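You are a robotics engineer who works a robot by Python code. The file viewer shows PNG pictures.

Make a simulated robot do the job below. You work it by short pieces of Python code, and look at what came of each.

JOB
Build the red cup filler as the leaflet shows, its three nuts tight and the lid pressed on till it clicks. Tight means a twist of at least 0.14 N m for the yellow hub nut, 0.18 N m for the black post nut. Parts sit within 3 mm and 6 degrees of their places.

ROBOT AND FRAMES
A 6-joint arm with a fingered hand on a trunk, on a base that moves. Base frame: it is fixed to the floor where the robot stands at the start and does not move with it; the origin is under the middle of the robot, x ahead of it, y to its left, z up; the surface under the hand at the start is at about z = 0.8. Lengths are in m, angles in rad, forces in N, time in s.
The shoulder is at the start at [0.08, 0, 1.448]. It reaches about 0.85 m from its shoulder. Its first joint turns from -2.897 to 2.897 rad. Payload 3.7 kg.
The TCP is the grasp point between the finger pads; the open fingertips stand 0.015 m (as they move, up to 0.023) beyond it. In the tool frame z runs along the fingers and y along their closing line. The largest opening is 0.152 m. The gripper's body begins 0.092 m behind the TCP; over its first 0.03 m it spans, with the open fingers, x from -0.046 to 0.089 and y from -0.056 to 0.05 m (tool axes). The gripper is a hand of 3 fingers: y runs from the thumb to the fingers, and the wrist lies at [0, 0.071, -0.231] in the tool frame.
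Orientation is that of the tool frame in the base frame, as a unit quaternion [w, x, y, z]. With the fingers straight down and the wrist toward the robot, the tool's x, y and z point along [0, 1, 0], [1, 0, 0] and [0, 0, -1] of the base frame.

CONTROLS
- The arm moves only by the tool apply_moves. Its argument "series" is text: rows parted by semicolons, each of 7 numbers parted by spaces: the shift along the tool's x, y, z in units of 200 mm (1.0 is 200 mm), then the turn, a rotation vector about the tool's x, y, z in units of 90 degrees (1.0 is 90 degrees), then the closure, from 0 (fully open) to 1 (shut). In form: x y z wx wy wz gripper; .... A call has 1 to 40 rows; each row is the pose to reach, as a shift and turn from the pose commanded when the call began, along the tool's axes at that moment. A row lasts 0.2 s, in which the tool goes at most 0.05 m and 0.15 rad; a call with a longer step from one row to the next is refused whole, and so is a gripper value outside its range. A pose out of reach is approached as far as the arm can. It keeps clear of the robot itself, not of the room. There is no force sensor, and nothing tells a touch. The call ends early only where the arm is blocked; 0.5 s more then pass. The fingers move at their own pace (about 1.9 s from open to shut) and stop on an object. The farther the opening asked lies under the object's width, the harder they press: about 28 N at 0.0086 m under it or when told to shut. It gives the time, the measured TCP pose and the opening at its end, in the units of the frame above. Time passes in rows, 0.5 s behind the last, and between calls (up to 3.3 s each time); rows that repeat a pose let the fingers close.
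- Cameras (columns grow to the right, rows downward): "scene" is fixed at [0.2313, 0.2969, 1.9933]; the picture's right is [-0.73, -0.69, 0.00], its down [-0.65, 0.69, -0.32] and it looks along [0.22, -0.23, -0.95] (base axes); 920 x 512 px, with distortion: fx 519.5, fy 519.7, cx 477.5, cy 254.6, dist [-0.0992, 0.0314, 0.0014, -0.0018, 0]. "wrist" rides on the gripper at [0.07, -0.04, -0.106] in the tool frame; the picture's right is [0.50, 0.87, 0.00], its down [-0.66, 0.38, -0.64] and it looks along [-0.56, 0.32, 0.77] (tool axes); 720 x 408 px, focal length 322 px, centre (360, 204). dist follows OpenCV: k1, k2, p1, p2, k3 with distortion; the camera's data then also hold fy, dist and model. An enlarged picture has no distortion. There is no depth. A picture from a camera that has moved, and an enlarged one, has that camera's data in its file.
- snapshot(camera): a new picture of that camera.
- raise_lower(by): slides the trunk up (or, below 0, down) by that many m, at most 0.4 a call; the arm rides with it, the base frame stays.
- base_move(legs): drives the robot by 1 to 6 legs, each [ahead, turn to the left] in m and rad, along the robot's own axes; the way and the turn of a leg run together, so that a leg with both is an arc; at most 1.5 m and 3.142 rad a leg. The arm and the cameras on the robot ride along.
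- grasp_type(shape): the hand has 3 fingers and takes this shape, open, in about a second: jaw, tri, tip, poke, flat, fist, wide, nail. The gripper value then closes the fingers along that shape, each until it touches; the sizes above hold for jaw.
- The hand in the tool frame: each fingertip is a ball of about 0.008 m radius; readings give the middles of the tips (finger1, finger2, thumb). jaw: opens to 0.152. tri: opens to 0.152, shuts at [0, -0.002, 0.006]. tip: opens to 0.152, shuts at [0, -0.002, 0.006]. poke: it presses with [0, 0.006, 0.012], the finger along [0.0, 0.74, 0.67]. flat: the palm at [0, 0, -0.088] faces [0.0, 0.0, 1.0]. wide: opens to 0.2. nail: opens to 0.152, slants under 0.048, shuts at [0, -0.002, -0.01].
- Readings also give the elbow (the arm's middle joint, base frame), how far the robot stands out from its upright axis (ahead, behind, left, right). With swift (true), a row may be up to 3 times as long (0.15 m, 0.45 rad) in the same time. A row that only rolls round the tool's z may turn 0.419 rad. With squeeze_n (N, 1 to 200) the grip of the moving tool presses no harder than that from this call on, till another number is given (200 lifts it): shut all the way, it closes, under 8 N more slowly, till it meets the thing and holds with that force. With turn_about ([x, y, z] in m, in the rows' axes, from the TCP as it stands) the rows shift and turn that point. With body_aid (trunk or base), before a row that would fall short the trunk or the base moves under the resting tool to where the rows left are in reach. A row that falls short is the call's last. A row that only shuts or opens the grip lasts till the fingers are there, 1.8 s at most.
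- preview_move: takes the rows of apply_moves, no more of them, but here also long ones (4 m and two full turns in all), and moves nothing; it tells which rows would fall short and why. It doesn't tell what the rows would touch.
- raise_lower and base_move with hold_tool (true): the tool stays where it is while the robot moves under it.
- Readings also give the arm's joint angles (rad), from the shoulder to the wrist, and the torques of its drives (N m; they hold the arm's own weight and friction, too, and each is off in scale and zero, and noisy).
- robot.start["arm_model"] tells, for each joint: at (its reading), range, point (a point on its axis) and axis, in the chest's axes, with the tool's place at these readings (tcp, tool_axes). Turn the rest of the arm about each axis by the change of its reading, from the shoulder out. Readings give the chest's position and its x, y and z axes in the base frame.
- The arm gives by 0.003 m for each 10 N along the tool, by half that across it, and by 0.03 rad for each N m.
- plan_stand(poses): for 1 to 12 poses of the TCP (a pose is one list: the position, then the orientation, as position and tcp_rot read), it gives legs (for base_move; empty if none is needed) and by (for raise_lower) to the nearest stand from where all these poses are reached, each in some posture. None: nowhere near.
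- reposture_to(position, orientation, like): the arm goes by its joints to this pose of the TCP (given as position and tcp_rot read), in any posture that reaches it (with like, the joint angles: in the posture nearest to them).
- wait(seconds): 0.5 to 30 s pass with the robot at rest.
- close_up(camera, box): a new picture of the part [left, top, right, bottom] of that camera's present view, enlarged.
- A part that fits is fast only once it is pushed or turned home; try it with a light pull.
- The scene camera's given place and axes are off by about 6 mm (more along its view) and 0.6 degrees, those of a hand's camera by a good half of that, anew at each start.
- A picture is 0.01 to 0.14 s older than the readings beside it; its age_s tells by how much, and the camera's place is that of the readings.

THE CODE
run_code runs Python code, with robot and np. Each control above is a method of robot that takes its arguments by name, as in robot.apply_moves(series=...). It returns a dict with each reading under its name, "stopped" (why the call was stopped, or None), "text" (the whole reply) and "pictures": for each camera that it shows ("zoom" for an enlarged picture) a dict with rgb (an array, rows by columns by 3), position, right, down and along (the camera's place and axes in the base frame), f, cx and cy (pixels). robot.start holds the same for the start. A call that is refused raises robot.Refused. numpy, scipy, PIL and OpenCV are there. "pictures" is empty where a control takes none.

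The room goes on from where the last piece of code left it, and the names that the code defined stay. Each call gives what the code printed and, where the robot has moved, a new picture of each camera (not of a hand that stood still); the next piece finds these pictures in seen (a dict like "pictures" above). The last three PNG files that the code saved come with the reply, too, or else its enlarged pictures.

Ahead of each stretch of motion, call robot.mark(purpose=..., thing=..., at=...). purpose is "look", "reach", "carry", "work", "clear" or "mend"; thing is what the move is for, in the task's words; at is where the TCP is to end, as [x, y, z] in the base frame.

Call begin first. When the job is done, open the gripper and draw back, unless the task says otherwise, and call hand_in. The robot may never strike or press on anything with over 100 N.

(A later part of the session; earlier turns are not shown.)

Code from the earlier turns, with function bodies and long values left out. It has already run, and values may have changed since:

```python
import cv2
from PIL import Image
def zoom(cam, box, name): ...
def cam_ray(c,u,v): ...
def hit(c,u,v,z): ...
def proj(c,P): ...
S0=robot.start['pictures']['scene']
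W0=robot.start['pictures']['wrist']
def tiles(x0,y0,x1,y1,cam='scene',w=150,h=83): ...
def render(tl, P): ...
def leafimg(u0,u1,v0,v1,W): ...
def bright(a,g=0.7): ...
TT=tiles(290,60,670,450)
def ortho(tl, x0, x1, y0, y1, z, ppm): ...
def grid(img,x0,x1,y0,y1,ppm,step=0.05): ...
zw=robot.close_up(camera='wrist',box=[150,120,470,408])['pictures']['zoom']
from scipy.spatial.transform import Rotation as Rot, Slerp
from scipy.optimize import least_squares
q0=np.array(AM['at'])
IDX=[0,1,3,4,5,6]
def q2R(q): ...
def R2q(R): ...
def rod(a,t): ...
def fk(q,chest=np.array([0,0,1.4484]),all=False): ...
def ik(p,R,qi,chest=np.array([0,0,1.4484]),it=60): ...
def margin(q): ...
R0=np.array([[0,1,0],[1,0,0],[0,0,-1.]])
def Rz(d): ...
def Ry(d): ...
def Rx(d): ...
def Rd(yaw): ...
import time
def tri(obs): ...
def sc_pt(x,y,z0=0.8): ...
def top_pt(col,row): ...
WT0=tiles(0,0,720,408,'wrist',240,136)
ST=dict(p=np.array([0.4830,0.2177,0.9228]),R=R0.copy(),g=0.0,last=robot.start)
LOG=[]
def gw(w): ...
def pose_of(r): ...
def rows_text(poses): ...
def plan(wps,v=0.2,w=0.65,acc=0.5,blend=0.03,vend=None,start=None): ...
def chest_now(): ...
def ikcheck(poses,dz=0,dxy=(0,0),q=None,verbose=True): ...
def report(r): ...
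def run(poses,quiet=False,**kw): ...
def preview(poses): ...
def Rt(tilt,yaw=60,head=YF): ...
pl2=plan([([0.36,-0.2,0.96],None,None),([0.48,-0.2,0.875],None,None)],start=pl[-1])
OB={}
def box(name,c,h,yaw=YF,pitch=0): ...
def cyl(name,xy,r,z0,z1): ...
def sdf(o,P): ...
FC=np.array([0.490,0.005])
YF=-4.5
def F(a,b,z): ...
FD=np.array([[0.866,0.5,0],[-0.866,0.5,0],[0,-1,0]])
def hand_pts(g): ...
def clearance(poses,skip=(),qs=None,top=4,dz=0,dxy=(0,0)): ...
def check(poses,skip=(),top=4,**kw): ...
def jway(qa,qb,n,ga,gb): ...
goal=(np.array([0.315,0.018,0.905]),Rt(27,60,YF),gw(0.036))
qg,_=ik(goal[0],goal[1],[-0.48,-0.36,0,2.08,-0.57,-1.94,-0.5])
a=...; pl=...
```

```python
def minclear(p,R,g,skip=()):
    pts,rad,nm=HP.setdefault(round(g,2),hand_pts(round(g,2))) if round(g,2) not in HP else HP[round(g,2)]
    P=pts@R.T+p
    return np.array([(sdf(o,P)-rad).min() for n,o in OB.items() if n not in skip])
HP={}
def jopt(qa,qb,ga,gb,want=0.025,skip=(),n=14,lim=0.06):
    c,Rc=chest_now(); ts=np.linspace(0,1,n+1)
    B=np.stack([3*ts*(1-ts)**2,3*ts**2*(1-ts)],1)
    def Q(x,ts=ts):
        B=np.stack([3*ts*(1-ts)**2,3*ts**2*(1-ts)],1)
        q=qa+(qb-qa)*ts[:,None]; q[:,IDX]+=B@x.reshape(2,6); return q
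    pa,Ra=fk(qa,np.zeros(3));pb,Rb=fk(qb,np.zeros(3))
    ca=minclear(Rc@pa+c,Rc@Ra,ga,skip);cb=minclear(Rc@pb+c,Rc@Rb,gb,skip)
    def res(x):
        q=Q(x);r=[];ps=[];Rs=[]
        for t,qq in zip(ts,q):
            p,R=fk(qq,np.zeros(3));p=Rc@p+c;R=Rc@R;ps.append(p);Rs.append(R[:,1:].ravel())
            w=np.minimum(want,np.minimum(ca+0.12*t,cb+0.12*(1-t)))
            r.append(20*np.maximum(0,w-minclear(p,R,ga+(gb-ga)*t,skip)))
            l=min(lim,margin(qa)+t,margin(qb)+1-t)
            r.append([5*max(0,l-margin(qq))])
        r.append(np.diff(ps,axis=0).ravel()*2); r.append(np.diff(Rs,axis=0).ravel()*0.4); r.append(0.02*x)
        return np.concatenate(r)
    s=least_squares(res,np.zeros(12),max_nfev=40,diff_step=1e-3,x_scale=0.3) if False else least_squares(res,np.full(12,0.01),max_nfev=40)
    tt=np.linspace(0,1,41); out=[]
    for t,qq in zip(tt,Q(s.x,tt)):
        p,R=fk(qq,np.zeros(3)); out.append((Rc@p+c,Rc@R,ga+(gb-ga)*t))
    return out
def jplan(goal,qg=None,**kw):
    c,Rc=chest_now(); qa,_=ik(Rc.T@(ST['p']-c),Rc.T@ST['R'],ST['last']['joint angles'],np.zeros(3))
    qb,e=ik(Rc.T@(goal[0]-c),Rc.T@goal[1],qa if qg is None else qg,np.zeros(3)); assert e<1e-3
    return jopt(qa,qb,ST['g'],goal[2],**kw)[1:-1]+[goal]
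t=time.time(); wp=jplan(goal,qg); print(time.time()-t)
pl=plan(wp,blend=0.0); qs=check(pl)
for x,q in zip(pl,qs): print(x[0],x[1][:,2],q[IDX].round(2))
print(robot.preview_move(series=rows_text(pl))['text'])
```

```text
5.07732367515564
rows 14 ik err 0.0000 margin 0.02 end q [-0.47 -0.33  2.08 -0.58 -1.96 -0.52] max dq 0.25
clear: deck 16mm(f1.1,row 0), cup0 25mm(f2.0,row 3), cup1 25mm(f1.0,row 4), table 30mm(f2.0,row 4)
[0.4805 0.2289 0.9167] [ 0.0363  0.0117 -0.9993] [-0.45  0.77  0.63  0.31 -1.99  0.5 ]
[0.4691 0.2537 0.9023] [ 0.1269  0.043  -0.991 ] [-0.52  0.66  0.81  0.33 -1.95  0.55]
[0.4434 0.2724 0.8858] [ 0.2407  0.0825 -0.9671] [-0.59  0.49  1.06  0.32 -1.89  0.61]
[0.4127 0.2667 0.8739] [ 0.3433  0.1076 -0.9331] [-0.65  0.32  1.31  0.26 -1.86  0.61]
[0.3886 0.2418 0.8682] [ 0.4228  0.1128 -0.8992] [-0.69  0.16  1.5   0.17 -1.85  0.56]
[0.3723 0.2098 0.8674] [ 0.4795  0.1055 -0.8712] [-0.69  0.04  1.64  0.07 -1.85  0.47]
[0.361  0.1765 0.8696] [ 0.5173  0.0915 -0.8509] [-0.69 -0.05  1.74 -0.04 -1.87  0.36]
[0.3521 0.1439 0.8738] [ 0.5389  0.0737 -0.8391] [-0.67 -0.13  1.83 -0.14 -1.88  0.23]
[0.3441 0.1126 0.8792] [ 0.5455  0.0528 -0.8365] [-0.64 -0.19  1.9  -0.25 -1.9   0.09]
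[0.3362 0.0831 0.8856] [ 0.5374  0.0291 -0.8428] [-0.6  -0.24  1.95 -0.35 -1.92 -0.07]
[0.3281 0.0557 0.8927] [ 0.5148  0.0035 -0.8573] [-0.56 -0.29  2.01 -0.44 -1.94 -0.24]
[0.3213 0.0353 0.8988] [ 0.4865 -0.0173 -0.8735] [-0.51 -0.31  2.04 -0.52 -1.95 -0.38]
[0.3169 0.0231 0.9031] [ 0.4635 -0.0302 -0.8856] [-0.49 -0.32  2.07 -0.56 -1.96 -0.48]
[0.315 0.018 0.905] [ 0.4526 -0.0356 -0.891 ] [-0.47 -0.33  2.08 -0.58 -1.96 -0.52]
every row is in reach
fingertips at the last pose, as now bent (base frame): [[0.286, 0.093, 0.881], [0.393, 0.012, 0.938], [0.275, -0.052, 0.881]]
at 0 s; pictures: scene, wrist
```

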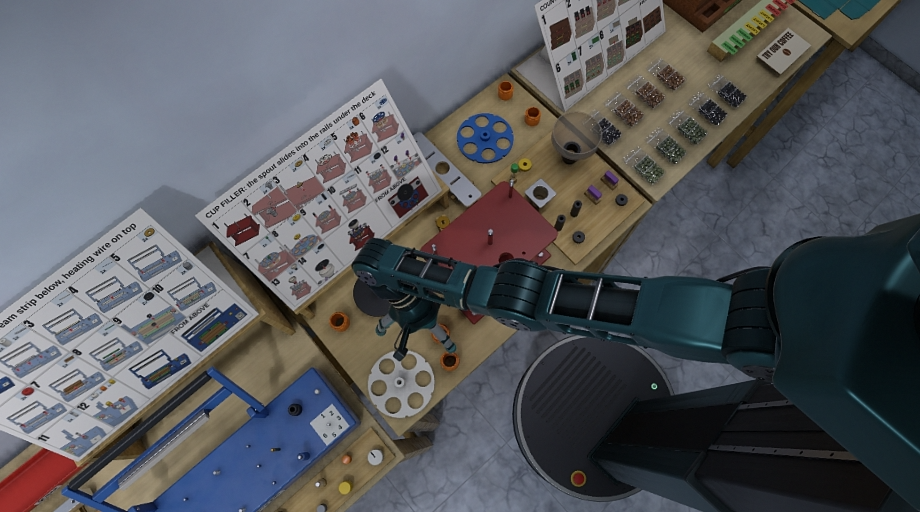

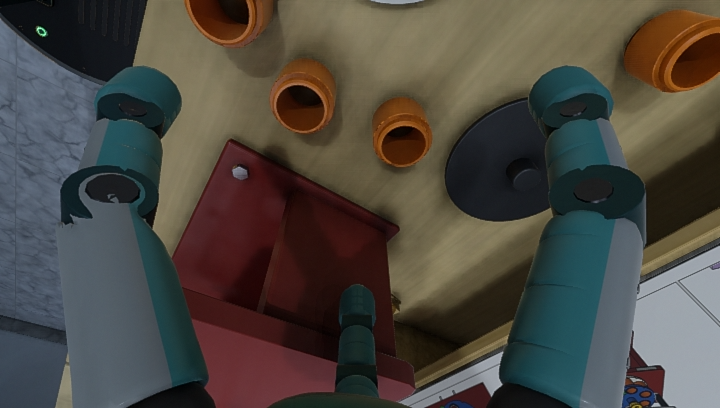

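```python
robot.mark(purpose='reach',thing='spout',at=[float(x) for x in goal[0]])
r=run(pl); print(r['text'])
```

```text
t 3.3 pos [0.3128 0.0177 0.9045] err mm [-2.2 -0.3 -0.5] rot err deg [ 0.05 -0.16 -0.19] w 0.034 stopped None
clock: 3.3
position: [0.3128, 0.0177, 0.9045]
tcp_rot: [0.229, 0.29, 0.928, 0.052]
width: 0.034
shape: jaw
fingertips: [[0.0182, 0.0098, 0.0039], [-0.0184, 0.0095, 0.0042], [0.0, -0.0207, 0.0054]]
joint angles: [-0.473, -0.332, 0.0, 2.082, -0.579, -1.965, -0.517]
joint torques: [-1.43, 1.93, 1.26, 2.65, -0.75, -0.14, 0.25]
elbow: [0.0087, -0.0333, 1.1164]
joints allow a turn about the tool's z of: [0.175, -0.524]
trunk travel left (down, up): [-0.809, 0.031]
robot x, y, heading: [-0.0012, 0.001, 0.001]
stands out: [0.357, 0.268, 0.304, 0.304]
chest position: [-0.0, -0.0003, 1.4484]
chest axes: [[1.0, 0.0, 0.0], [0.0, 1.0, 0.0], [0.0, 0.0, 1.0]]
at 3 s; pictures: scene, wrist
```

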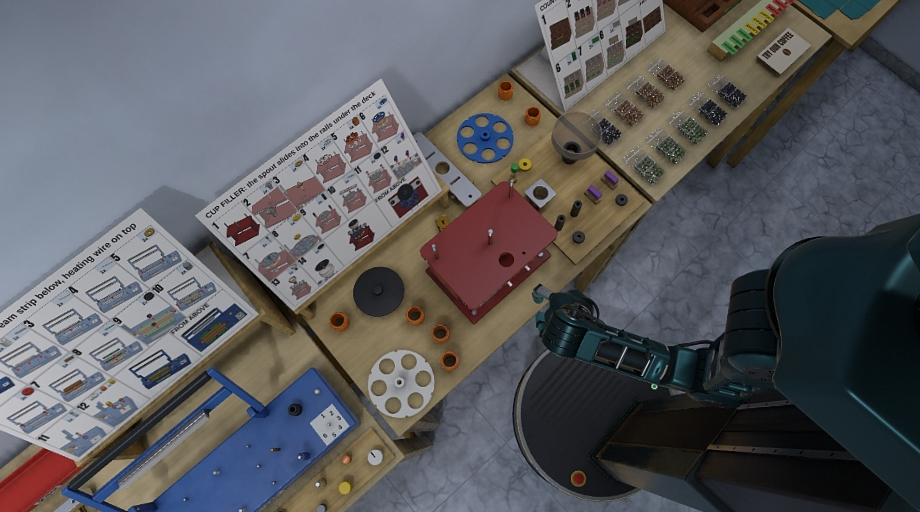

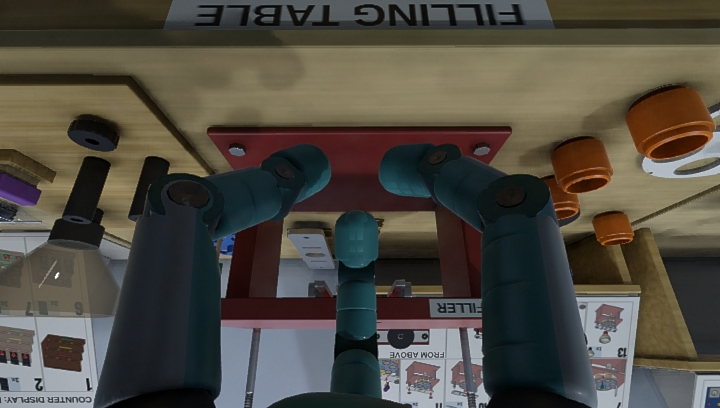

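```python
VIEWS={}
def grab(name,cam='wrist'):
    r=robot.snapshot(camera=cam); c=r['pictures'][cam]; VIEWS[name]=dict(c=c,r={k:v for k,v in r.items() if k!='pictures'}); return r
r=grab('w1'); print(r['text'])
W1=VIEWS['w1']['c']; print({k:v for k,v in W1.items() if k!='rgb'}); print({k:v for k,v in seen['wrist'].items() if k!='rgb'})
WT1=tiles(0,0,720,408,'wrist',180,102)
TT1=tiles(290,60,670,450)
def mosaic(tl,c,box,s):
    # enlarged view of camera c (undistorted pinhole for wrist), pixel (u,v) -> ((u-x0)*s,(v-y0)*s)
    U,V=np.meshgrid(box[0]+np.arange(int((box[2]-box[0])*s))/s,box[1]+np.arange(int((box[3]-box[1])*s))/s)
    P=c['position']+((U-c['cx'])/c['f'])[...,None]*c['right']+((V-c['cy'])/c['f'])[...,None]*c['down']+c['along']
    return render(tl,P)
zr=robot.close_up(camera='wrist',box=[300,265,420,333])['pictures']['zoom']
print({k:v for k,v in zr.items() if k!='rgb'})
Image.fromarray(cv2.resize(bright(zr['rgb'],0.6),None,fx=2,fy=2,interpolation=cv2.INTER_CUBIC)[::-1,::-1]).save('a.png')
a=(0.33,0.68,-0.22,0.16)
Image.fromarray(grid(bright(ortho(TT1,*a,0.8,3600)),*a,3600)).save('b.png')
Image.fromarray(bright(mosaic(WT1,W1,(0,0,720,408),2.5),0.6)).save('c.png')
```

```text
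taken
{'position': array([0.1941, 0.0276, 0.9616]), 'right': array([0.0817, 0.9966, 0.001 ]), 'down': array([ 0.3865, -0.0325,  0.9217]), 'along': array([ 0.9187, -0.0749, -0.3878]), 'f': 322.1, 'cx': 360.0, 'cy': 204.0, 'age_s': 0.049}
{'position': array([0.1941, 0.0276, 0.9616]), 'right': array([0.0817, 0.9966, 0.001 ]), 'down': array([ 0.3865, -0.0325,  0.9217]), 'along': array([ 0.9187, -0.0749, -0.3878]), 'f': 322.1, 'cx': 360.0, 'cy': 204.0, 'age_s': 0.049}
{'position': array([0.1941, 0.0276, 0.9616]), 'right': array([0.0817, 0.9966, 0.001 ]), 'down': array([ 0.3865, -0.0325,  0.9217]), 'along': array([ 0.9187, -0.0749, -0.3878]), 'f': 1932.4, 'cx': 360.0, 'cy': -366.0, 'age_s': 0.049}
at 3 s; pictures: a.png, b.png, c.png
```

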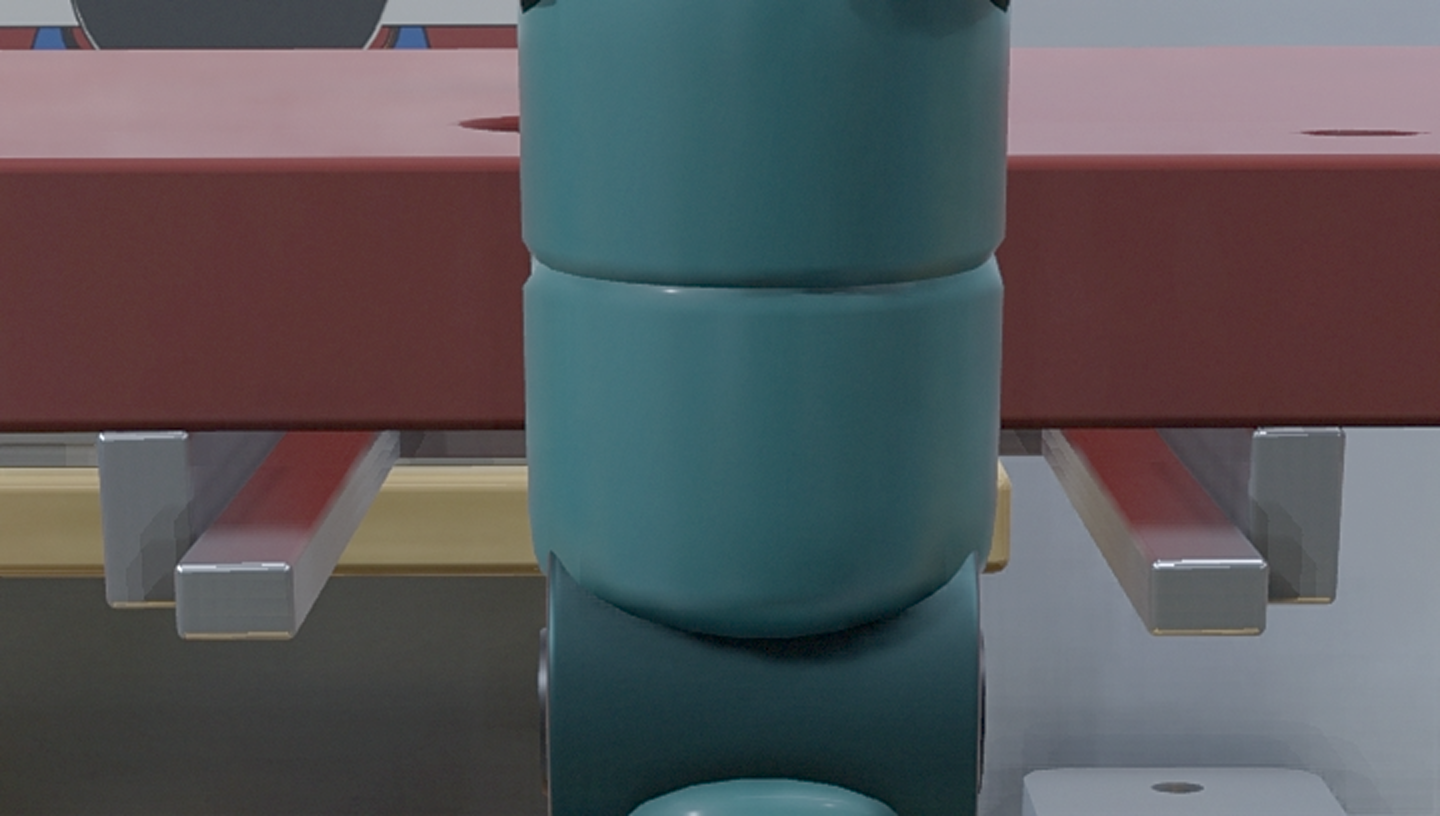

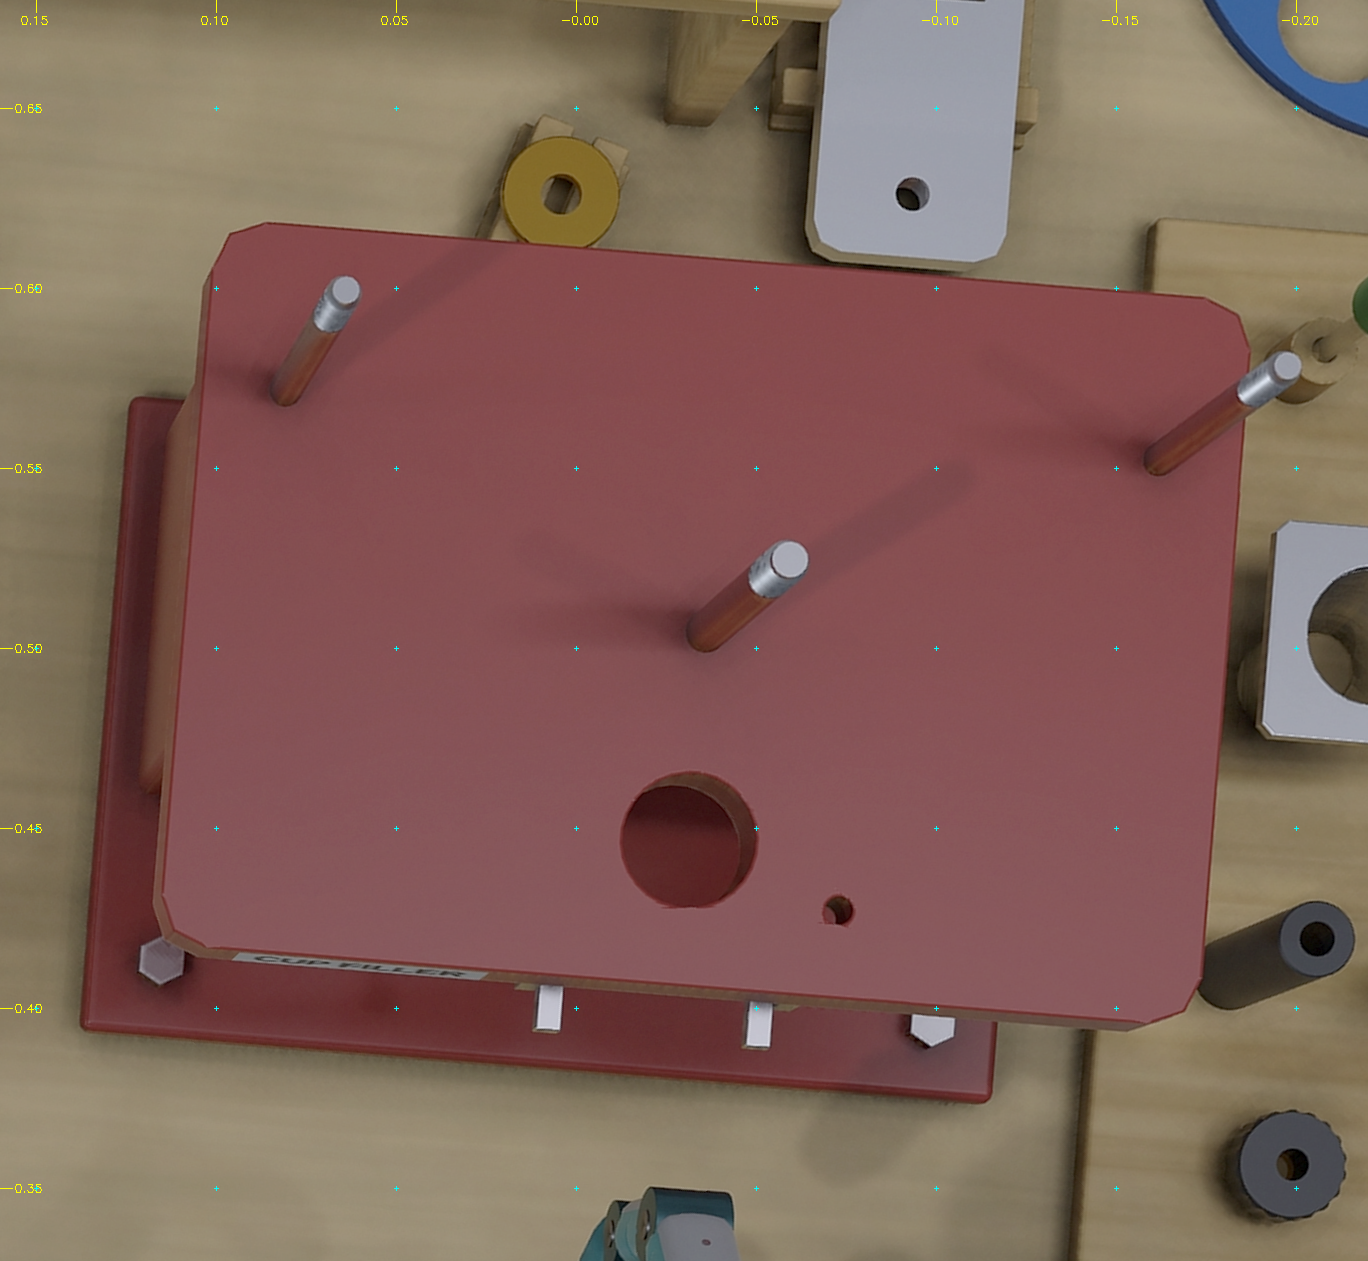

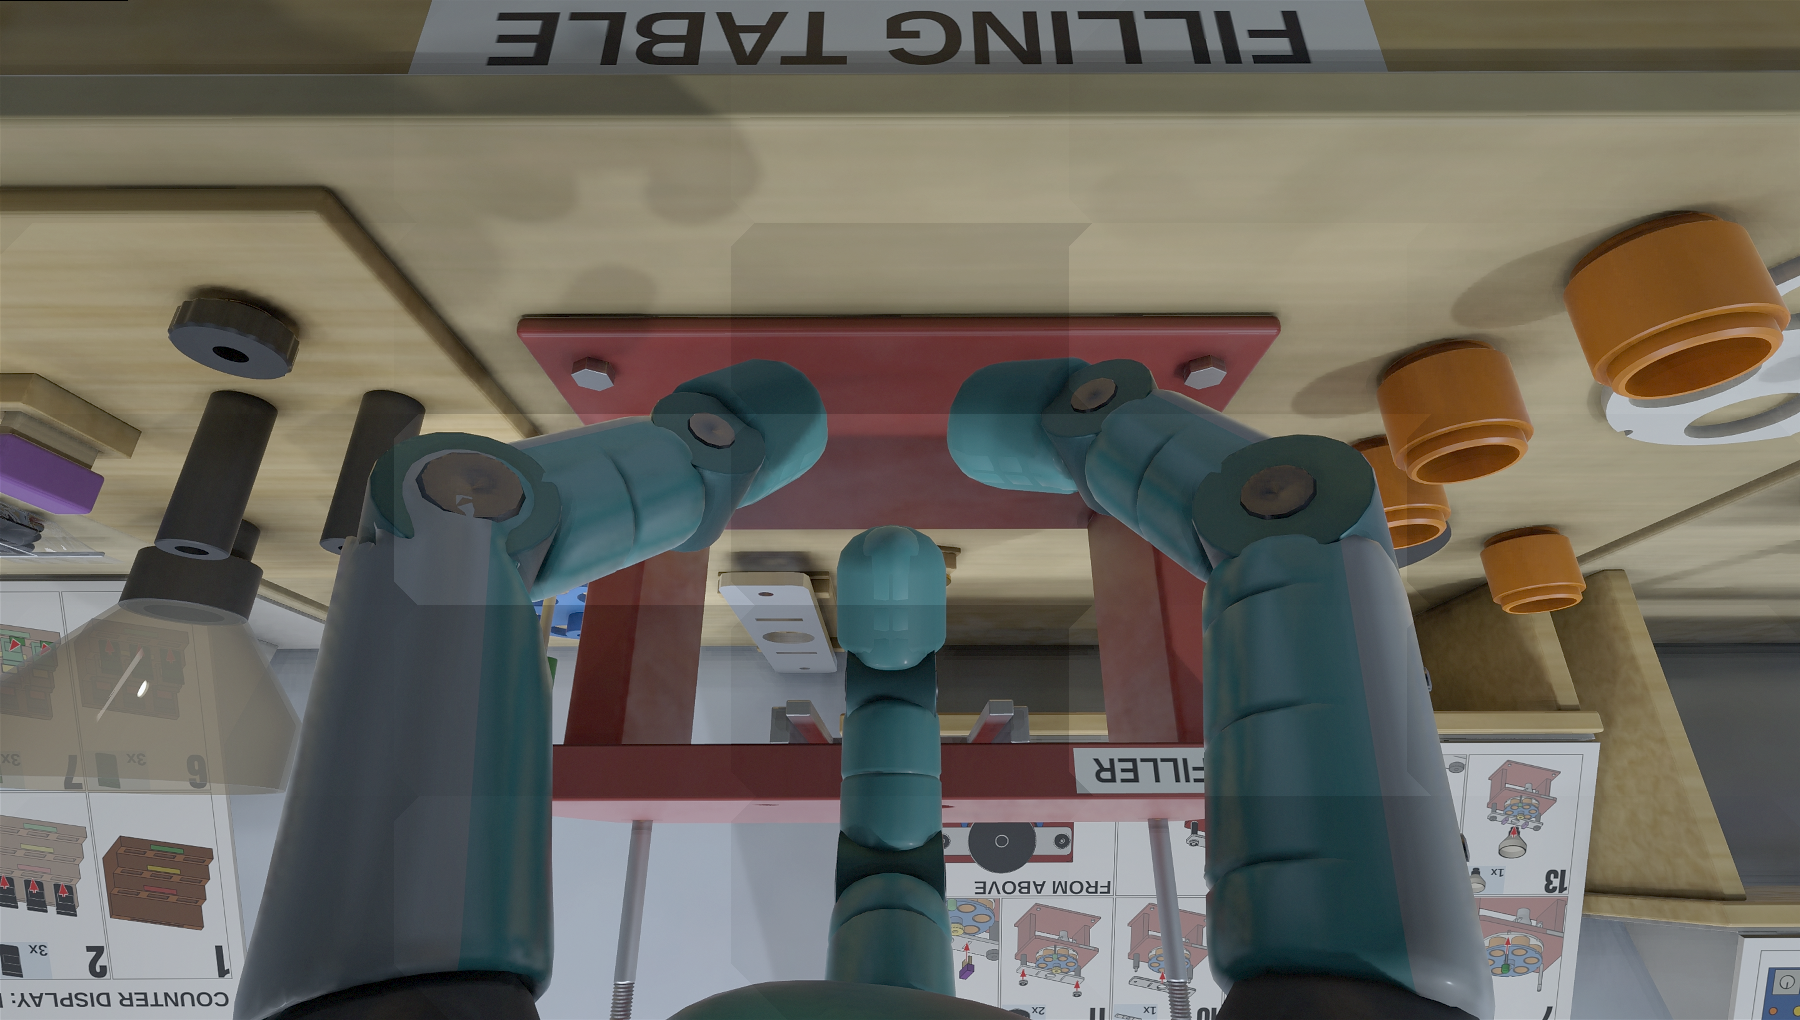

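```python
def mount(c,r):
    p,R=pose_of(r); Rc=np.stack([c['right'],c['down'],c['along']],1)
    return R.T@(c['position']-p), R.T@Rc
for c,r_ in ((W0,robot.start),(W1,ST['last'])):
    m=mount(c,r_); print(m[0],m[1].T.ravel())
MP,MR=mount(W1,ST['last'])
WTOOL=dict(position=MP,right=MR[:,0],down=MR[:,1],along=MR[:,2],f=322.1,cx=360,cy=204)
def infinger(k,u,v,off):
    d=FD[k]; n=np.cross([0,0,1],d); n=n*np.sign(n@MP)
    ray=cam_ray(WTOOL,u,v); t=(off-MP@n)/(ray@n); P=MP+t*ray; return np.array([P@d,P[2]])
for off in (0.008,0.0095):
    print('f1 distal',infinger(0,1094/2.5,392/2.5,off),'knuckle',infinger(0,1278/2.5,490/2.5,off+.001))
    print('th distal',infinger(2,712/2.5,430/2.5,off),'knuckle',infinger(2,470/2.5,487/2.5,off+.001))
    print('open f1',infinger(0,572,108,off),infinger(0,593,190,off+.001),'th',infinger(2,136,109,off),infinger(2,112,187,off+.001))
img=bright(mosaic(WT1,W1,(120,110,600,340),3.5),0.6).copy()
for t in ST['last']['fingertips']:
    uv=proj(WTOOL,t); d=np.linalg.norm(np.array(t)-MP)
    cv2.circle(img,tuple(((uv-[120,110])*3.5).astype(int)),int(0.008/((np.array(t)-MP)@MR[:,2])*322*3.5),(255,255,0),1)
Image.fromarray(img).save('a.png')
```

```text
[ 0.07   -0.0403 -0.1047] [ 0.5011  0.8654 -0.0015 -0.6631  0.3828 -0.6432 -0.5561  0.3233  0.7657]
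[ 0.0693 -0.0398 -0.1052] [ 0.5001  0.8659  0.0001 -0.663   0.3832 -0.6431 -0.5569  0.3216  0.7658]
f1 distal [ 0.0342 -0.0146] knuckle [ 0.0475 -0.0446]
th distal [ 0.0316 -0.0215] knuckle [ 0.0511 -0.0464]
open f1 [ 0.0723 -0.0202] [ 0.0619 -0.0516] th [ 0.0738 -0.0226] [ 0.0641 -0.052 ]
f1 distal [ 0.0343 -0.0168] knuckle [ 0.0473 -0.0461]
th distal [ 0.0318 -0.0235] knuckle [ 0.0509 -0.0479]
open f1 [ 0.0715 -0.0223] [ 0.0613 -0.0529] th [ 0.073  -0.0246] [ 0.0635 -0.0533]
at 3 s; pictures: a.png
```

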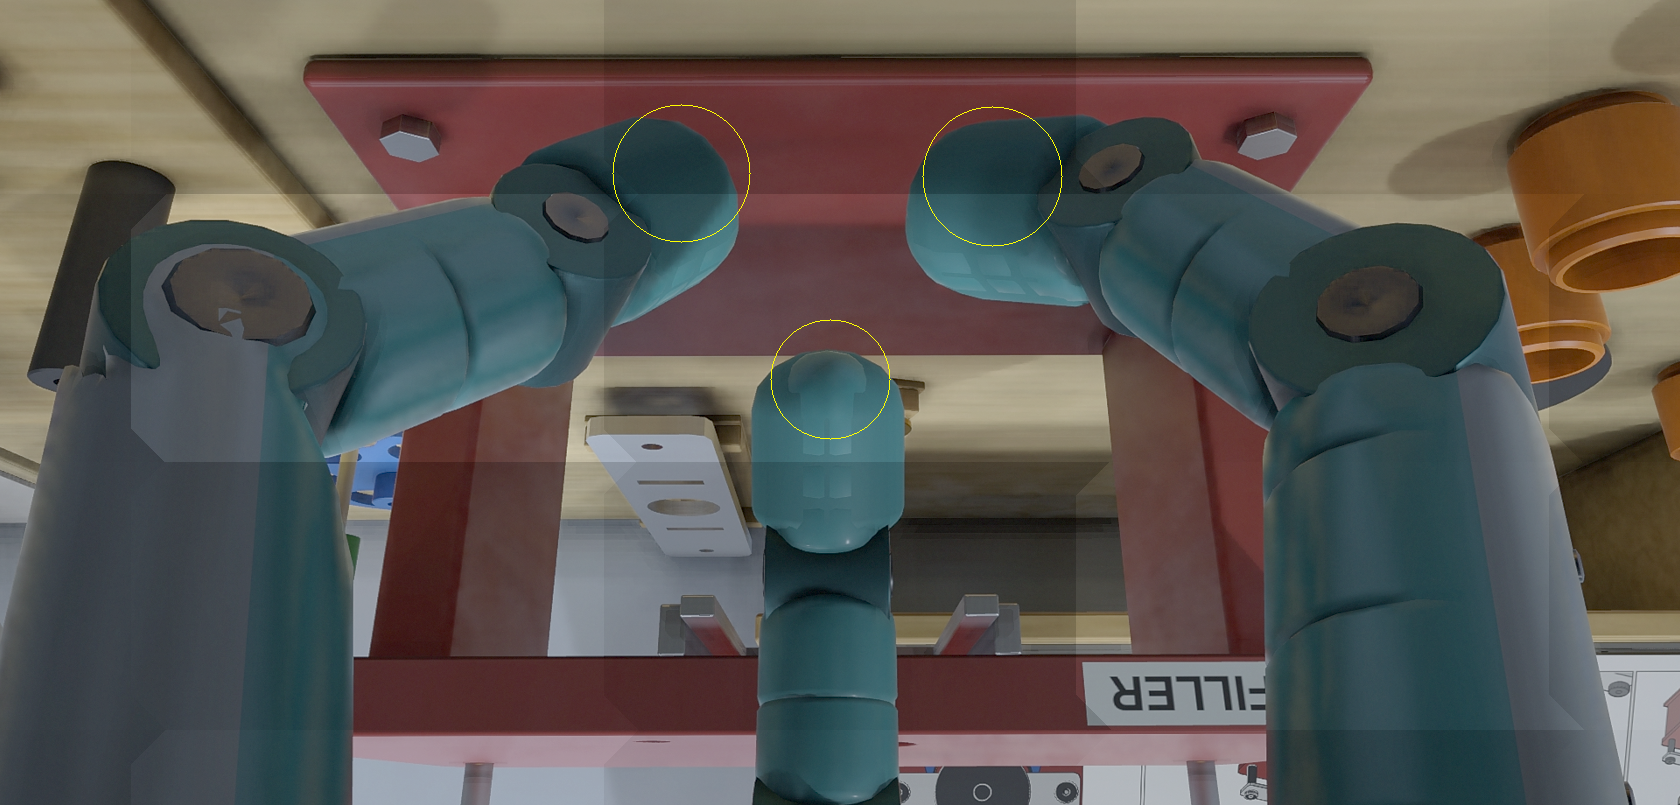

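```python
def strip(c): return {k:v for k,v in c.items() if k!='rgb'}
OBS=[]   # (view, name, x, y normalised, sigma rad)
CAMS={'S':strip(S0),'w0':strip(W0),'w1':strip(W1)}
def nrm(c,d): return (d@c['right'])/(d@c['along']),(d@c['down'])/(d@c['along'])
def obs_px(view,name,c,u,v,sig): OBS.append((view,name,*nrm(CAMS[view],cam_ray(c,u,v)),sig))
def obs_pt(view,name,P,sig): OBS.append((view,name,*nrm(CAMS[view],np.array(P)-CAMS[view]['position']),sig))
for n,(c_,r_) in dict(boltL=(161,958),boltR=(933,1025),pLb=(286,392),pLt=(344,292),pCb=(705,634),pCt=(789,559),pRb=(1157,461),pRt=(1287,366),pinhole=(838,911),hole=(689,839),lipL=(546,1028),lipR=(756,1045),nut1=(1292,1164),sp1=(1317,938),brh=(912,193)).items():
    obs_pt('S',n,[0.68-r_/3600,0.16-c_/3600,0.8],0.0004)
obs_pt('S','sp2',[0.64-812/3600,-0.1-593/3600,0.8],0.0004)
obs_pt('S','cup0',[0.72-1019/3000,0.42-555/3000,0.8],0.0004); obs_pt('S','cup3',[0.72-262/3000,0.42-212/3000,0.8],0.0004)
for n,(u,v) in dict(boltR=(594,378),boltL=(1203,376),nut1=(230,354),sp2=(193,549),brh=(765,594),cup0=(1692,363),cup1=(1468,458),cup3=(1538,601)).items():
    obs_px('w1',n,W1,u/2.5,v/2.5,0.002)
for n,(u,v) in dict(lipL=(233,565),lipR=(1210,562),pinhole=(1364,133)).items():
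    obs_px('w1',n,zr,720-u/2,408-v/2,0.001)
obs_px('w1','pLb',W1,1158/2.5,818/2.5,0.004); obs_px('w1','pRb',W1,644/2.5,820/2.5,0.004)
obs_px('w0','boltL',zw,261,74,0.002)
for n,(c_,r_) in dict(cup1=(718,797),cup2=(682,546),lidk=(602,208)).items(): obs_pt('w0',n,[0.72-r_/3000,0.42-c_/3000,0.8],0.002)
a=(0.33,0.72,0.12,0.44)
Image.fromarray(grid(bright(ortho(TT1,*a,0.8,3000)),*a,3000)).save('b.png')
```

```text
at 3 s; pictures: b.png
```

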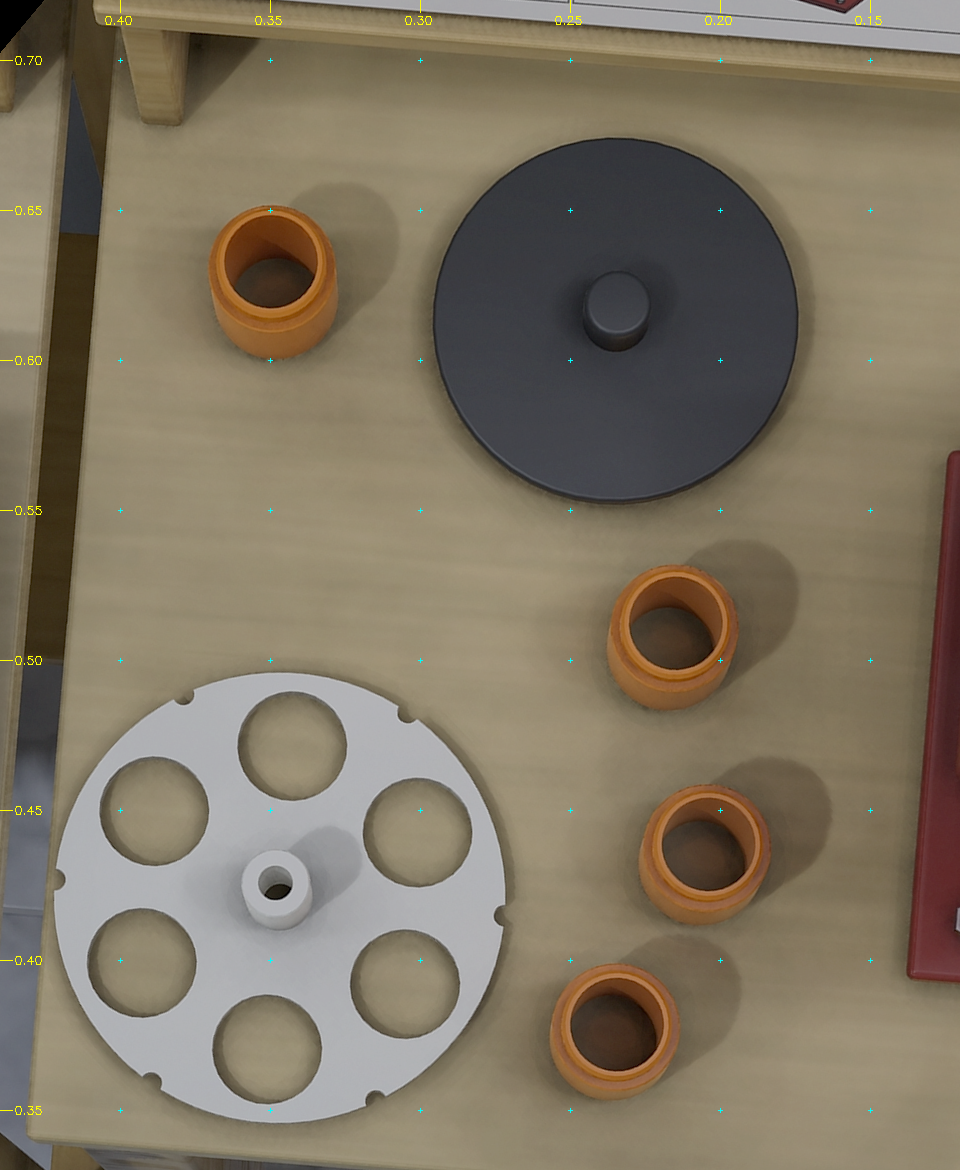

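```python
for n,(c_,r_) in dict(cup1=(709,839),cup2=(677,621),lidk=(618,302)).items(): obs_pt('S',n,[0.72-r_/3000,0.44-c_/3000,0.8],0.0004)
SAMEZ=[['pLb','pCb','pRb','pinhole','hole'],['cup0','cup1','cup2','cup3'],['boltL','boltR'],['lipL','lipR'],['pLt','pRt'],['sp1','sp2']]
SAMEXY=[['pLb','pLt'],['pCb','pCt'],['pRb','pRt']]
CAL=dict(S=np.zeros(6),M=np.zeros(6),V={})
def corr(c,d):
    # correction in the camera's own axes: shift d[:3], turn d[3:]
    Rc=np.stack([c['right'],c['down'],c['along']],1); Rc=Rot.from_matrix(Rc).as_matrix()
    R2=Rc@Rot.from_rotvec(d[3:]).as_matrix(); o=dict(c); o['position']=c['position']+Rc@d[:3]
    o['right'],o['down'],o['along']=R2.T; return o
def fixS(c): return corr(c,CAL['S'])
def fixW(c,view=None): return corr(c,CAL['M']+CAL['V'].get(view,0))
PTS={}
def BA(verbose=True,sv=(0.0006,0.002)):
    names=sorted(set(o[1] for o in OBS)); views=sorted(set(o[0] for o in OBS)-{'S'})
    ni={n:i for i,n in enumerate(names)}; vi={v:i for i,v in enumerate(views)}
    X0=[]
    for n in names:
        if n in PTS: X0.append(PTS[n]); continue
        ob=[o for o in OBS if o[1]==n]; A=np.zeros((3,3));b=np.zeros(3)
        for v,_,x,y,s in ob:
            c=fixS(CAMS[v]) if v=='S' else fixW(CAMS[v]); d=c['right']*x+c['down']*y+c['along']; d/=np.linalg.norm(d); M=np.eye(3)-np.outer(d,d);A+=M;b+=M@c['position']
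        A[2,2]+=1e-3;b[2]+=1e-3*0.9; X0.append(np.linalg.solve(A,b))
    X0=np.array(X0); nv=len(views)
    byv={v:[o for o in OBS if o[0]==v] for v in ['S']+views}
    arr={v:(np.array([ni[o[1]] for o in ob]),np.array([o[2:] for o in ob])) for v,ob in byv.items()}
    def res(x,detail=False):
        S,M,V,X=x[:6],x[6:12],x[12:12+6*nv].reshape(-1,6),x[12+6*nv:].reshape(-1,3); r=[]
        for v,(ii,a) in arr.items():
            c=corr(CAMS[v],S if v=='S' else M+V[vi[v]]); d=X[ii]-c['position']; Z=d@c['along']
            e=np.stack([d@c['right']/Z-a[:,0],d@c['down']/Z-a[:,1]],1); r.append((e/a[:,2:3]).ravel())
            if detail: print(v,' '.join('%s %.1f'%(names[i],np.linalg.norm(ee)*z*1000) for i,ee,z in zip(ii,e,Z)))
        r+= [S[:3]/0.008,S[3:]/0.012,M[:3]/0.004,M[3:]/0.007,(V[:,:3]/sv[0]).ravel(),(V[:,3:]/sv[1]).ravel(),(X[:,2]-X0[:,2])/0.3]
        for g in SAMEZ:
            g=[ni[n] for n in g if n in ni]; r.append(np.diff(X[g,2])/0.0001)
        for a_,b_ in SAMEXY:
            if a_ in ni and b_ in ni: r.append((X[ni[a_],:2]-X[ni[b_],:2])/0.0001)
        return np.concatenate(r)
    x0=np.r_[CAL['S'],CAL['M'],np.ravel([CAL['V'].get(v,np.zeros(6)) for v in views]),X0.ravel()]
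    s=least_squares(res,x0,loss='soft_l1',f_scale=2,x_scale=0.001)
    x=s.x; CAL['S'],CAL['M']=x[:6],x[6:12]; CAL['V']={v:x[12+6*i:18+6*i] for v,i in vi.items()}
    sd=np.sqrt(np.diag(np.linalg.inv(s.jac.T@s.jac)))
    for n,i in ni.items(): PTS[n]=x[12+6*nv:].reshape(-1,3)[i]
    print('cost %.1f n %d'%(2*s.cost,len(OBS)*2)); print('S',x[:6],'\nM',x[6:12],'sd',sd[6:12])
    if verbose:
        res(x,True)
        for n,i in ni.items(): print(n,PTS[n],(sd[12+6*nv:].reshape(-1,3)[i]*1000).round(1))
BA()
```

```text
cost 30.8 n 76
S [ 0.0036 -0.0057  0.0106  0.0055 -0.0132  0.004 ] 
M [ 0.0023 -0.0023 -0.0095 -0.0002 -0.0008  0.0041] sd [0.0026 0.0037 0.0034 0.0037 0.005  0.0036]
S boltL 0.2 boltR 0.5 pLb 0.2 pLt 0.2 pCb 0.0 pCt 0.0 pRb 0.2 pRt 0.2 pinhole 0.0 hole 0.0 lipL 0.2 lipR 0.1 nut1 0.1 sp1 0.0 brh 0.2 sp2 0.2 cup0 0.2 cup3 0.5 cup1 0.8 cup2 0.2 lidk 0.1
w0 boltL 0.7 cup1 0.3 cup2 0.2 lidk 0.1
w1 boltR 0.6 boltL 0.6 nut1 0.1 sp2 0.2 brh 0.7 cup0 0.3 cup1 1.4 cup3 1.5 lipL 0.1 lipR 0.0 pinhole 0.0 pLb 0.4 pRb 0.5
boltL [0.4307 0.116  0.8131] [2.  2.4 4.5]
boltR [ 0.4124 -0.094   0.8131] [2.2 2.2 4.5]
brh [ 0.6367 -0.0867  0.8231] [2.3 2.3 4.9]
cup0 [0.3936 0.235  0.8398] [2.2 2.9 4.3]
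cup1 [0.4508 0.2051 0.8398] [2.  2.7 4.3]
cup2 [0.5218 0.2148 0.8398] [1.8 2.7 4.3]
cup3 [0.6379 0.3447 0.8398] [2.5 3.6 4.3]
hole [0.436  0.0092 0.9518] [1.9 2.  4.2]
lidk [0.6285 0.2334 0.8284] [2.4 3.  4.5]
lipL [0.3935 0.0389 0.9321] [2.  2.1 4.2]
lipR [ 0.3892 -0.0123  0.9321] [2.1 2.  4.2]
nut1 [ 0.3727 -0.1874  0.8245] [2.5 2.6 4.6]
pCb [0.4856 0.0053 0.9518] [1.8 2.  4.2]
pCt [0.4856 0.0053 1.0211] [1.8 2.  4.4]
pLb [0.5441 0.1061 0.9518] [1.8 2.2 4.2]
pLt [0.5441 0.1061 1.0274] [1.8 2.2 4.2]
pRb [ 0.5272 -0.1038  0.9518] [2.  2.  4.2]
pRt [ 0.5272 -0.1038  1.0274] [2.  2.  4.2]
pinhole [ 0.4186 -0.0265  0.9518] [2.  2.  4.2]
sp1 [ 0.4265 -0.1765  0.8676] [2.3 2.4 4.5]
sp2 [ 0.4219 -0.2313  0.8676] [2.5 2.6 4.5]
at 3 s; pictures: none, as the robot has not moved
```

```python
def ball_outline(c,P,rad,n=40):
    d=P-c['position'];L=np.linalg.norm(d);d/=L;a=np.cross(d,[0.3,0.5,0.8]);a/=np.linalg.norm(a);b=np.cross(d,a)
    t=np.linspace(0,2*np.pi,n)[:,None]; return P+rad*(a*np.cos(t)+b*np.sin(t))
def drawP(img,c,P,box,s,col=(255,255,0),closed=False):
    uv=(proj(c,P)-np.array(box[:2]))*s
    cv2.polylines(img,[np.round(uv*8).astype(np.int32)],closed,col,1,cv2.LINE_AA,3)
bx=(60,40,660,340)
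img=bright(mosaic(WT0,W0,bx,2.8),0.6).copy()
for t in robot.start['fingertips']:
    for cc,col in ((WTOOL,(255,0,0)),(fixW(WTOOL),(255,255,0))): drawP(img,cc,ball_outline(cc,np.array(t),0.008),bx,2.8,col)
Image.fromarray(img).save('a.png')
bx=(240,130,480,280)
img=bright(mosaic(WT1,W1,bx,4),0.6).copy()
for t in ST['last']['fingertips']:
    for cc,col in ((WTOOL,(255,0,0)),(fixW(WTOOL),(255,255,0))): drawP(img,cc,ball_outline(cc,np.array(t),0.008),bx,4,col)
Image.fromarray(img).save('b.png')
```

```text
at 3 s; pictures: a.png, b.png
```

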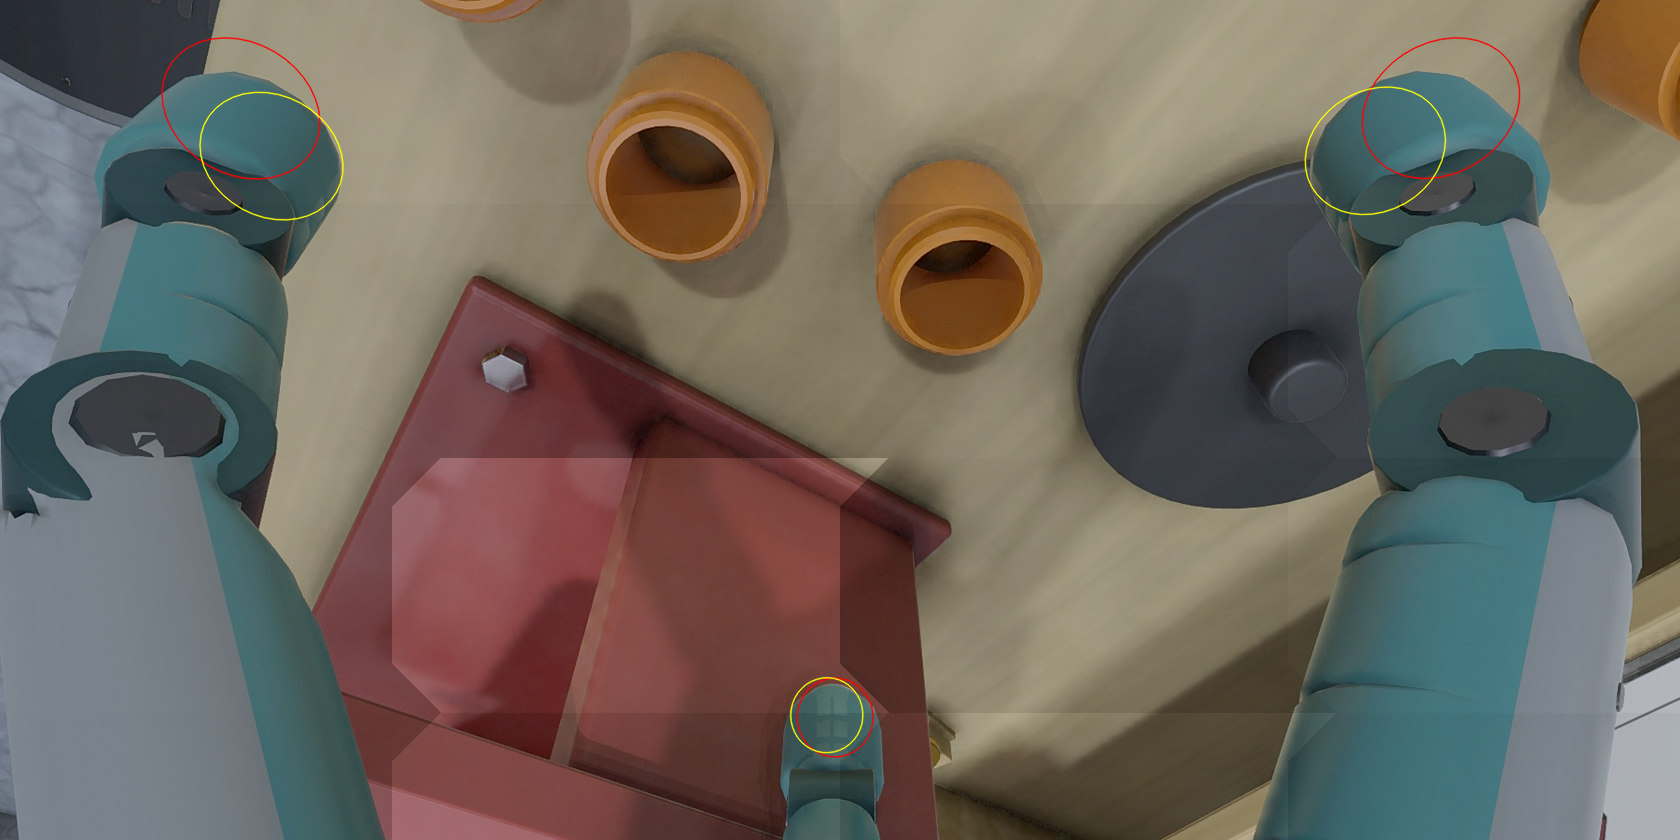

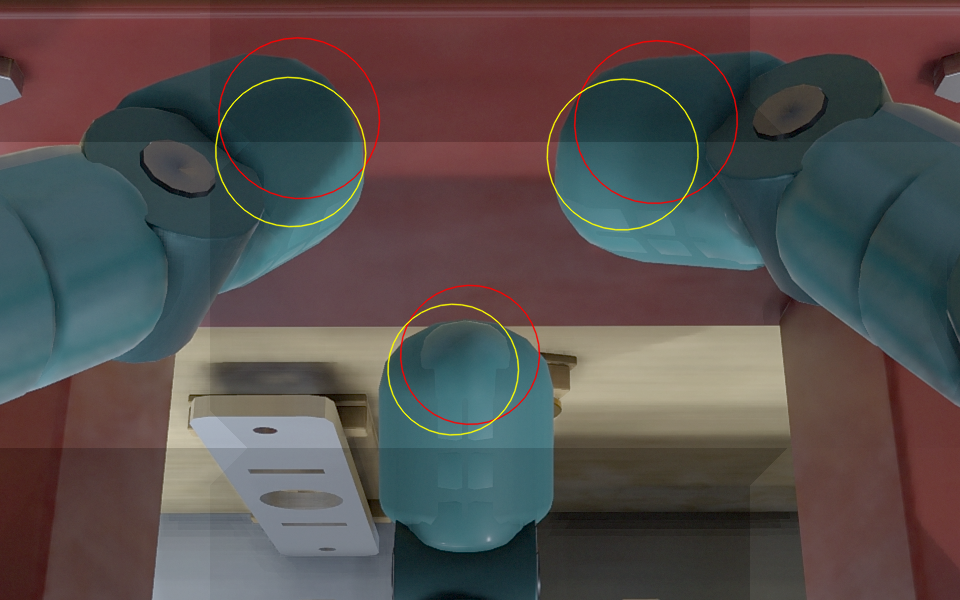

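```python
def S_at(x,y,z):   # point read off an ortho picture (z=0.8, raw camera) -> corrected, at height z
    u,v=proj(strip(TT1[0]),[x,y,0.8]); return hit(fixS(strip(TT1[0])),u,v,z)
FC=PTS['pCb'][:2].copy(); d=PTS['pLb']-PTS['pRb']; YF=float(np.degrees(np.arctan2(-d[0],d[1]))); print(FC,YF)
def setframe():
    box('deck',F(0,0,0.945),[0.087,0.125,0.007],YF)
    box('wallL',F(0.03,0.1,0.87),[0.052,0.01,0.07],YF); box('wallR',F(0.03,-0.1,0.87),[0.052,0.01,0.07],YF)
    box('rails',F(-0.05,0,0.933),[0.046,0.033,0.005],YF)
    cyl('postL',F(0.05,0.105,0),0.004,0.95,1.028); cyl('postR',F(0.05,-0.105,0),0.004,0.95,1.028); cyl('postC',F(0,0,0),0.005,0.95,1.022)
setframe()
cyl('sp1',PTS['sp1'],0.01,0.81,0.87);cyl('sp2',PTS['sp2'],0.01,0.81,0.87)
def tr(c,r): return (0.64-r/3600,-0.1-c/3600)
for zz in (0.865,0.875): print('spout',S_at(*tr(441,491),zz),[S_at(*tr(*x),zz) for x in ((355,377),(545,393),(528,607),(338,592))])
print('hopper',S_at(*tr(1170,328),0.94),S_at(*tr(898,455),0.81),'pin',S_at(*tr(478,143),0.885))
cyl('hopper',S_at(*tr(898,455),0.81),0.06,0.87,0.95); cyl('pin',S_at(*tr(478,143),0.885),0.009,0.81,0.89)
def hand_pts(g):
    r=max(0.008,0.084-0.083*g); pts=[];rad=[];nm=[]; s=min(g/0.763,1.2)
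    for k,d in enumerate(FD):
        ch=[(r,0.006),(0.073-0.039*s,-0.02+0.003*s),(0.063-0.013*s,-0.05+0.004*s),(0.036,-0.092)]
        for i in range(3):
            for t in np.linspace(0,1,4,endpoint=False):
                a=np.array(ch[i])*(1-t)+np.array(ch[i+1])*t
                pts.append(d*a[0]+[0,0,a[1]]);rad.append([0.009,0.0105,0.012][i]);nm.append('f%d.%d'%(k,i))
    for a in np.radians(np.arange(0,360,30)):
        pts.append([0.03*np.cos(a),0.03*np.sin(a),-0.108]);rad.append(0.02);nm.append('palm')
    for p_,r_,n_ in (([0,0,-0.13],0.042,'palm'),([0,0.026,-0.177],0.042,'flange'),([0,0.071,-0.231],0.058,'wrist'),([0.076,-0.044,-0.115],0.017,'cam'),([0.05,-0.03,-0.12],0.012,'cam')):
        pts.append(p_);rad.append(r_);nm.append(n_)
    return np.array(pts),np.array(rad),nm
HP={}
for dz in (0,0.03):
  for tl_ in (10,12,15):
    for P in ([0.478,-0.19,0.88],[0.45,-0.19,0.94],F(-0.124,0,0.94),F(-0.165,0,0.945),[0.33,-0.12,0.94]):
        q,e=ik(np.array(P),Rt(tl_,60,YF),qg,chest=np.array([0,0,1.4484+dz])); print(dz,tl_,np.round(P,3),q[IDX].round(2),round(e,4))
```

```text
[0.4856 0.0053] -4.60172340022994
spout [ 0.5062 -0.1936  0.865 ] [array([ 0.5361, -0.1714,  0.865 ]), array([ 0.5318, -0.2208,  0.865 ]), array([ 0.4758, -0.2161,  0.865 ]), array([ 0.4798, -0.1666,  0.865 ])]
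spout [ 0.5038 -0.1893  0.875 ] [array([ 0.5334, -0.1673,  0.875 ]), array([ 0.5292, -0.2163,  0.875 ]), array([ 0.4737, -0.2116,  0.875 ]), array([ 0.4776, -0.1626,  0.875 ])]
hopper [ 0.5276 -0.3386  0.94  ] [ 0.5293 -0.3421  0.81  ] pin [ 0.5909 -0.195   0.885 ]
0 10 [ 0.478 -0.19   0.88 ] [ 0.31  0.37  1.22 -0.63 -1.64 -1.25] 0.0
0 10 [ 0.45 -0.19  0.94] [ 0.33  0.29  1.57 -0.65 -1.84 -1.44] 0.0
0 10 [0.362 0.015 0.94 ] [-0.27  0.    1.95 -0.64 -2.26 -0.99] 0.0
0 10 [0.321 0.019 0.945] [-0.32 -0.1   2.09 -0.64 -2.32 -0.96] 0.0
0 10 [ 0.33 -0.12  0.94] [ 0.23 -0.1   2.06 -0.68 -1.98 -1.42] 0.0
0 12 [ 0.478 -0.19   0.88 ] [ 0.32  0.34  1.27 -0.62 -1.62 -1.25] 0.0
0 12 [ 0.45 -0.19  0.94] [ 0.34  0.27  1.61 -0.64 -1.82 -1.42] 0.0
0 12 [0.362 0.015 0.94 ] [-0.28 -0.02  1.98 -0.64 -2.24 -0.96] 0.0
0 12 [0.321 0.019 0.945] [-0.33 -0.12  2.11 -0.64 -2.29 -0.92] 0.0
0 12 [ 0.33 -0.12  0.94] [ 0.23 -0.12  2.08 -0.67 -1.95 -1.4 ] 0.0
0 15 [ 0.478 -0.19   0.88 ] [ 0.32  0.3   1.32 -0.6  -1.59 -1.23] 0.0
0 15 [ 0.45 -0.19  0.94] [ 0.35  0.23  1.65 -0.62 -1.79 -1.4 ] 0.0
0 15 [0.362 0.015 0.94 ] [-0.29 -0.05  2.01 -0.64 -2.21 -0.92] 0.0
0 15 [0.321 0.019 0.945] [-0.35 -0.16  2.13 -0.63 -2.26 -0.87] 0.0
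0 15 [ 0.33 -0.12  0.94] [ 0.24 -0.16  2.11 -0.64 -1.91 -1.36] 0.0
0.03 10 [ 0.478 -0.19   0.88 ] [ 0.31  0.39  1.08 -0.62 -1.54 -1.18] 0.0
0.03 10 [ 0.45 -0.19  0.94] [ 0.33  0.28  1.47 -0.64 -1.76 -1.37] 0.0
0.03 10 [0.362 0.015 0.94 ] [-0.27 -0.01  1.86 -0.59 -2.17 -0.91] 0.0
0.03 10 [0.321 0.019 0.945] [-0.32 -0.12  1.99 -0.59 -2.22 -0.87] 0.0
0.03 10 [ 0.33 -0.12  0.94] [ 0.23 -0.12  1.96 -0.66 -1.89 -1.34] 0.0
0.03 12 [ 0.478 -0.19   0.88 ] [ 0.32  0.36  1.12 -0.62 -1.52 -1.17] 0.0
0.03 12 [ 0.45 -0.19  0.94] [ 0.34  0.26  1.51 -0.63 -1.74 -1.36] 0.0
0.03 12 [0.362 0.015 0.94 ] [-0.28 -0.04  1.88 -0.59 -2.15 -0.88] 0.0
0.03 12 [0.321 0.019 0.945] [-0.33 -0.14  2.01 -0.59 -2.2  -0.84] 0.0
0.03 12 [ 0.33 -0.12  0.94] [ 0.23 -0.14  1.99 -0.64 -1.86 -1.32] 0.0
0.03 15 [ 0.478 -0.19   0.88 ] [ 0.32  0.32  1.18 -0.61 -1.49 -1.16] 0.0
0.03 15 [ 0.45 -0.19  0.94] [ 0.35  0.22  1.56 -0.61 -1.7  -1.34] 0.0
0.03 15 [0.362 0.015 0.94 ] [-0.29 -0.07  1.91 -0.59 -2.11 -0.84] 0.0
0.03 15 [0.321 0.019 0.945] [-0.35 -0.18  2.04 -0.58 -2.16 -0.79] 0.0
0.03 15 [ 0.33 -0.12  0.94] [ 0.24 -0.18  2.01 -0.62 -1.81 -1.29] 0.0
at 3 s; pictures: none, as the robot has not moved
```

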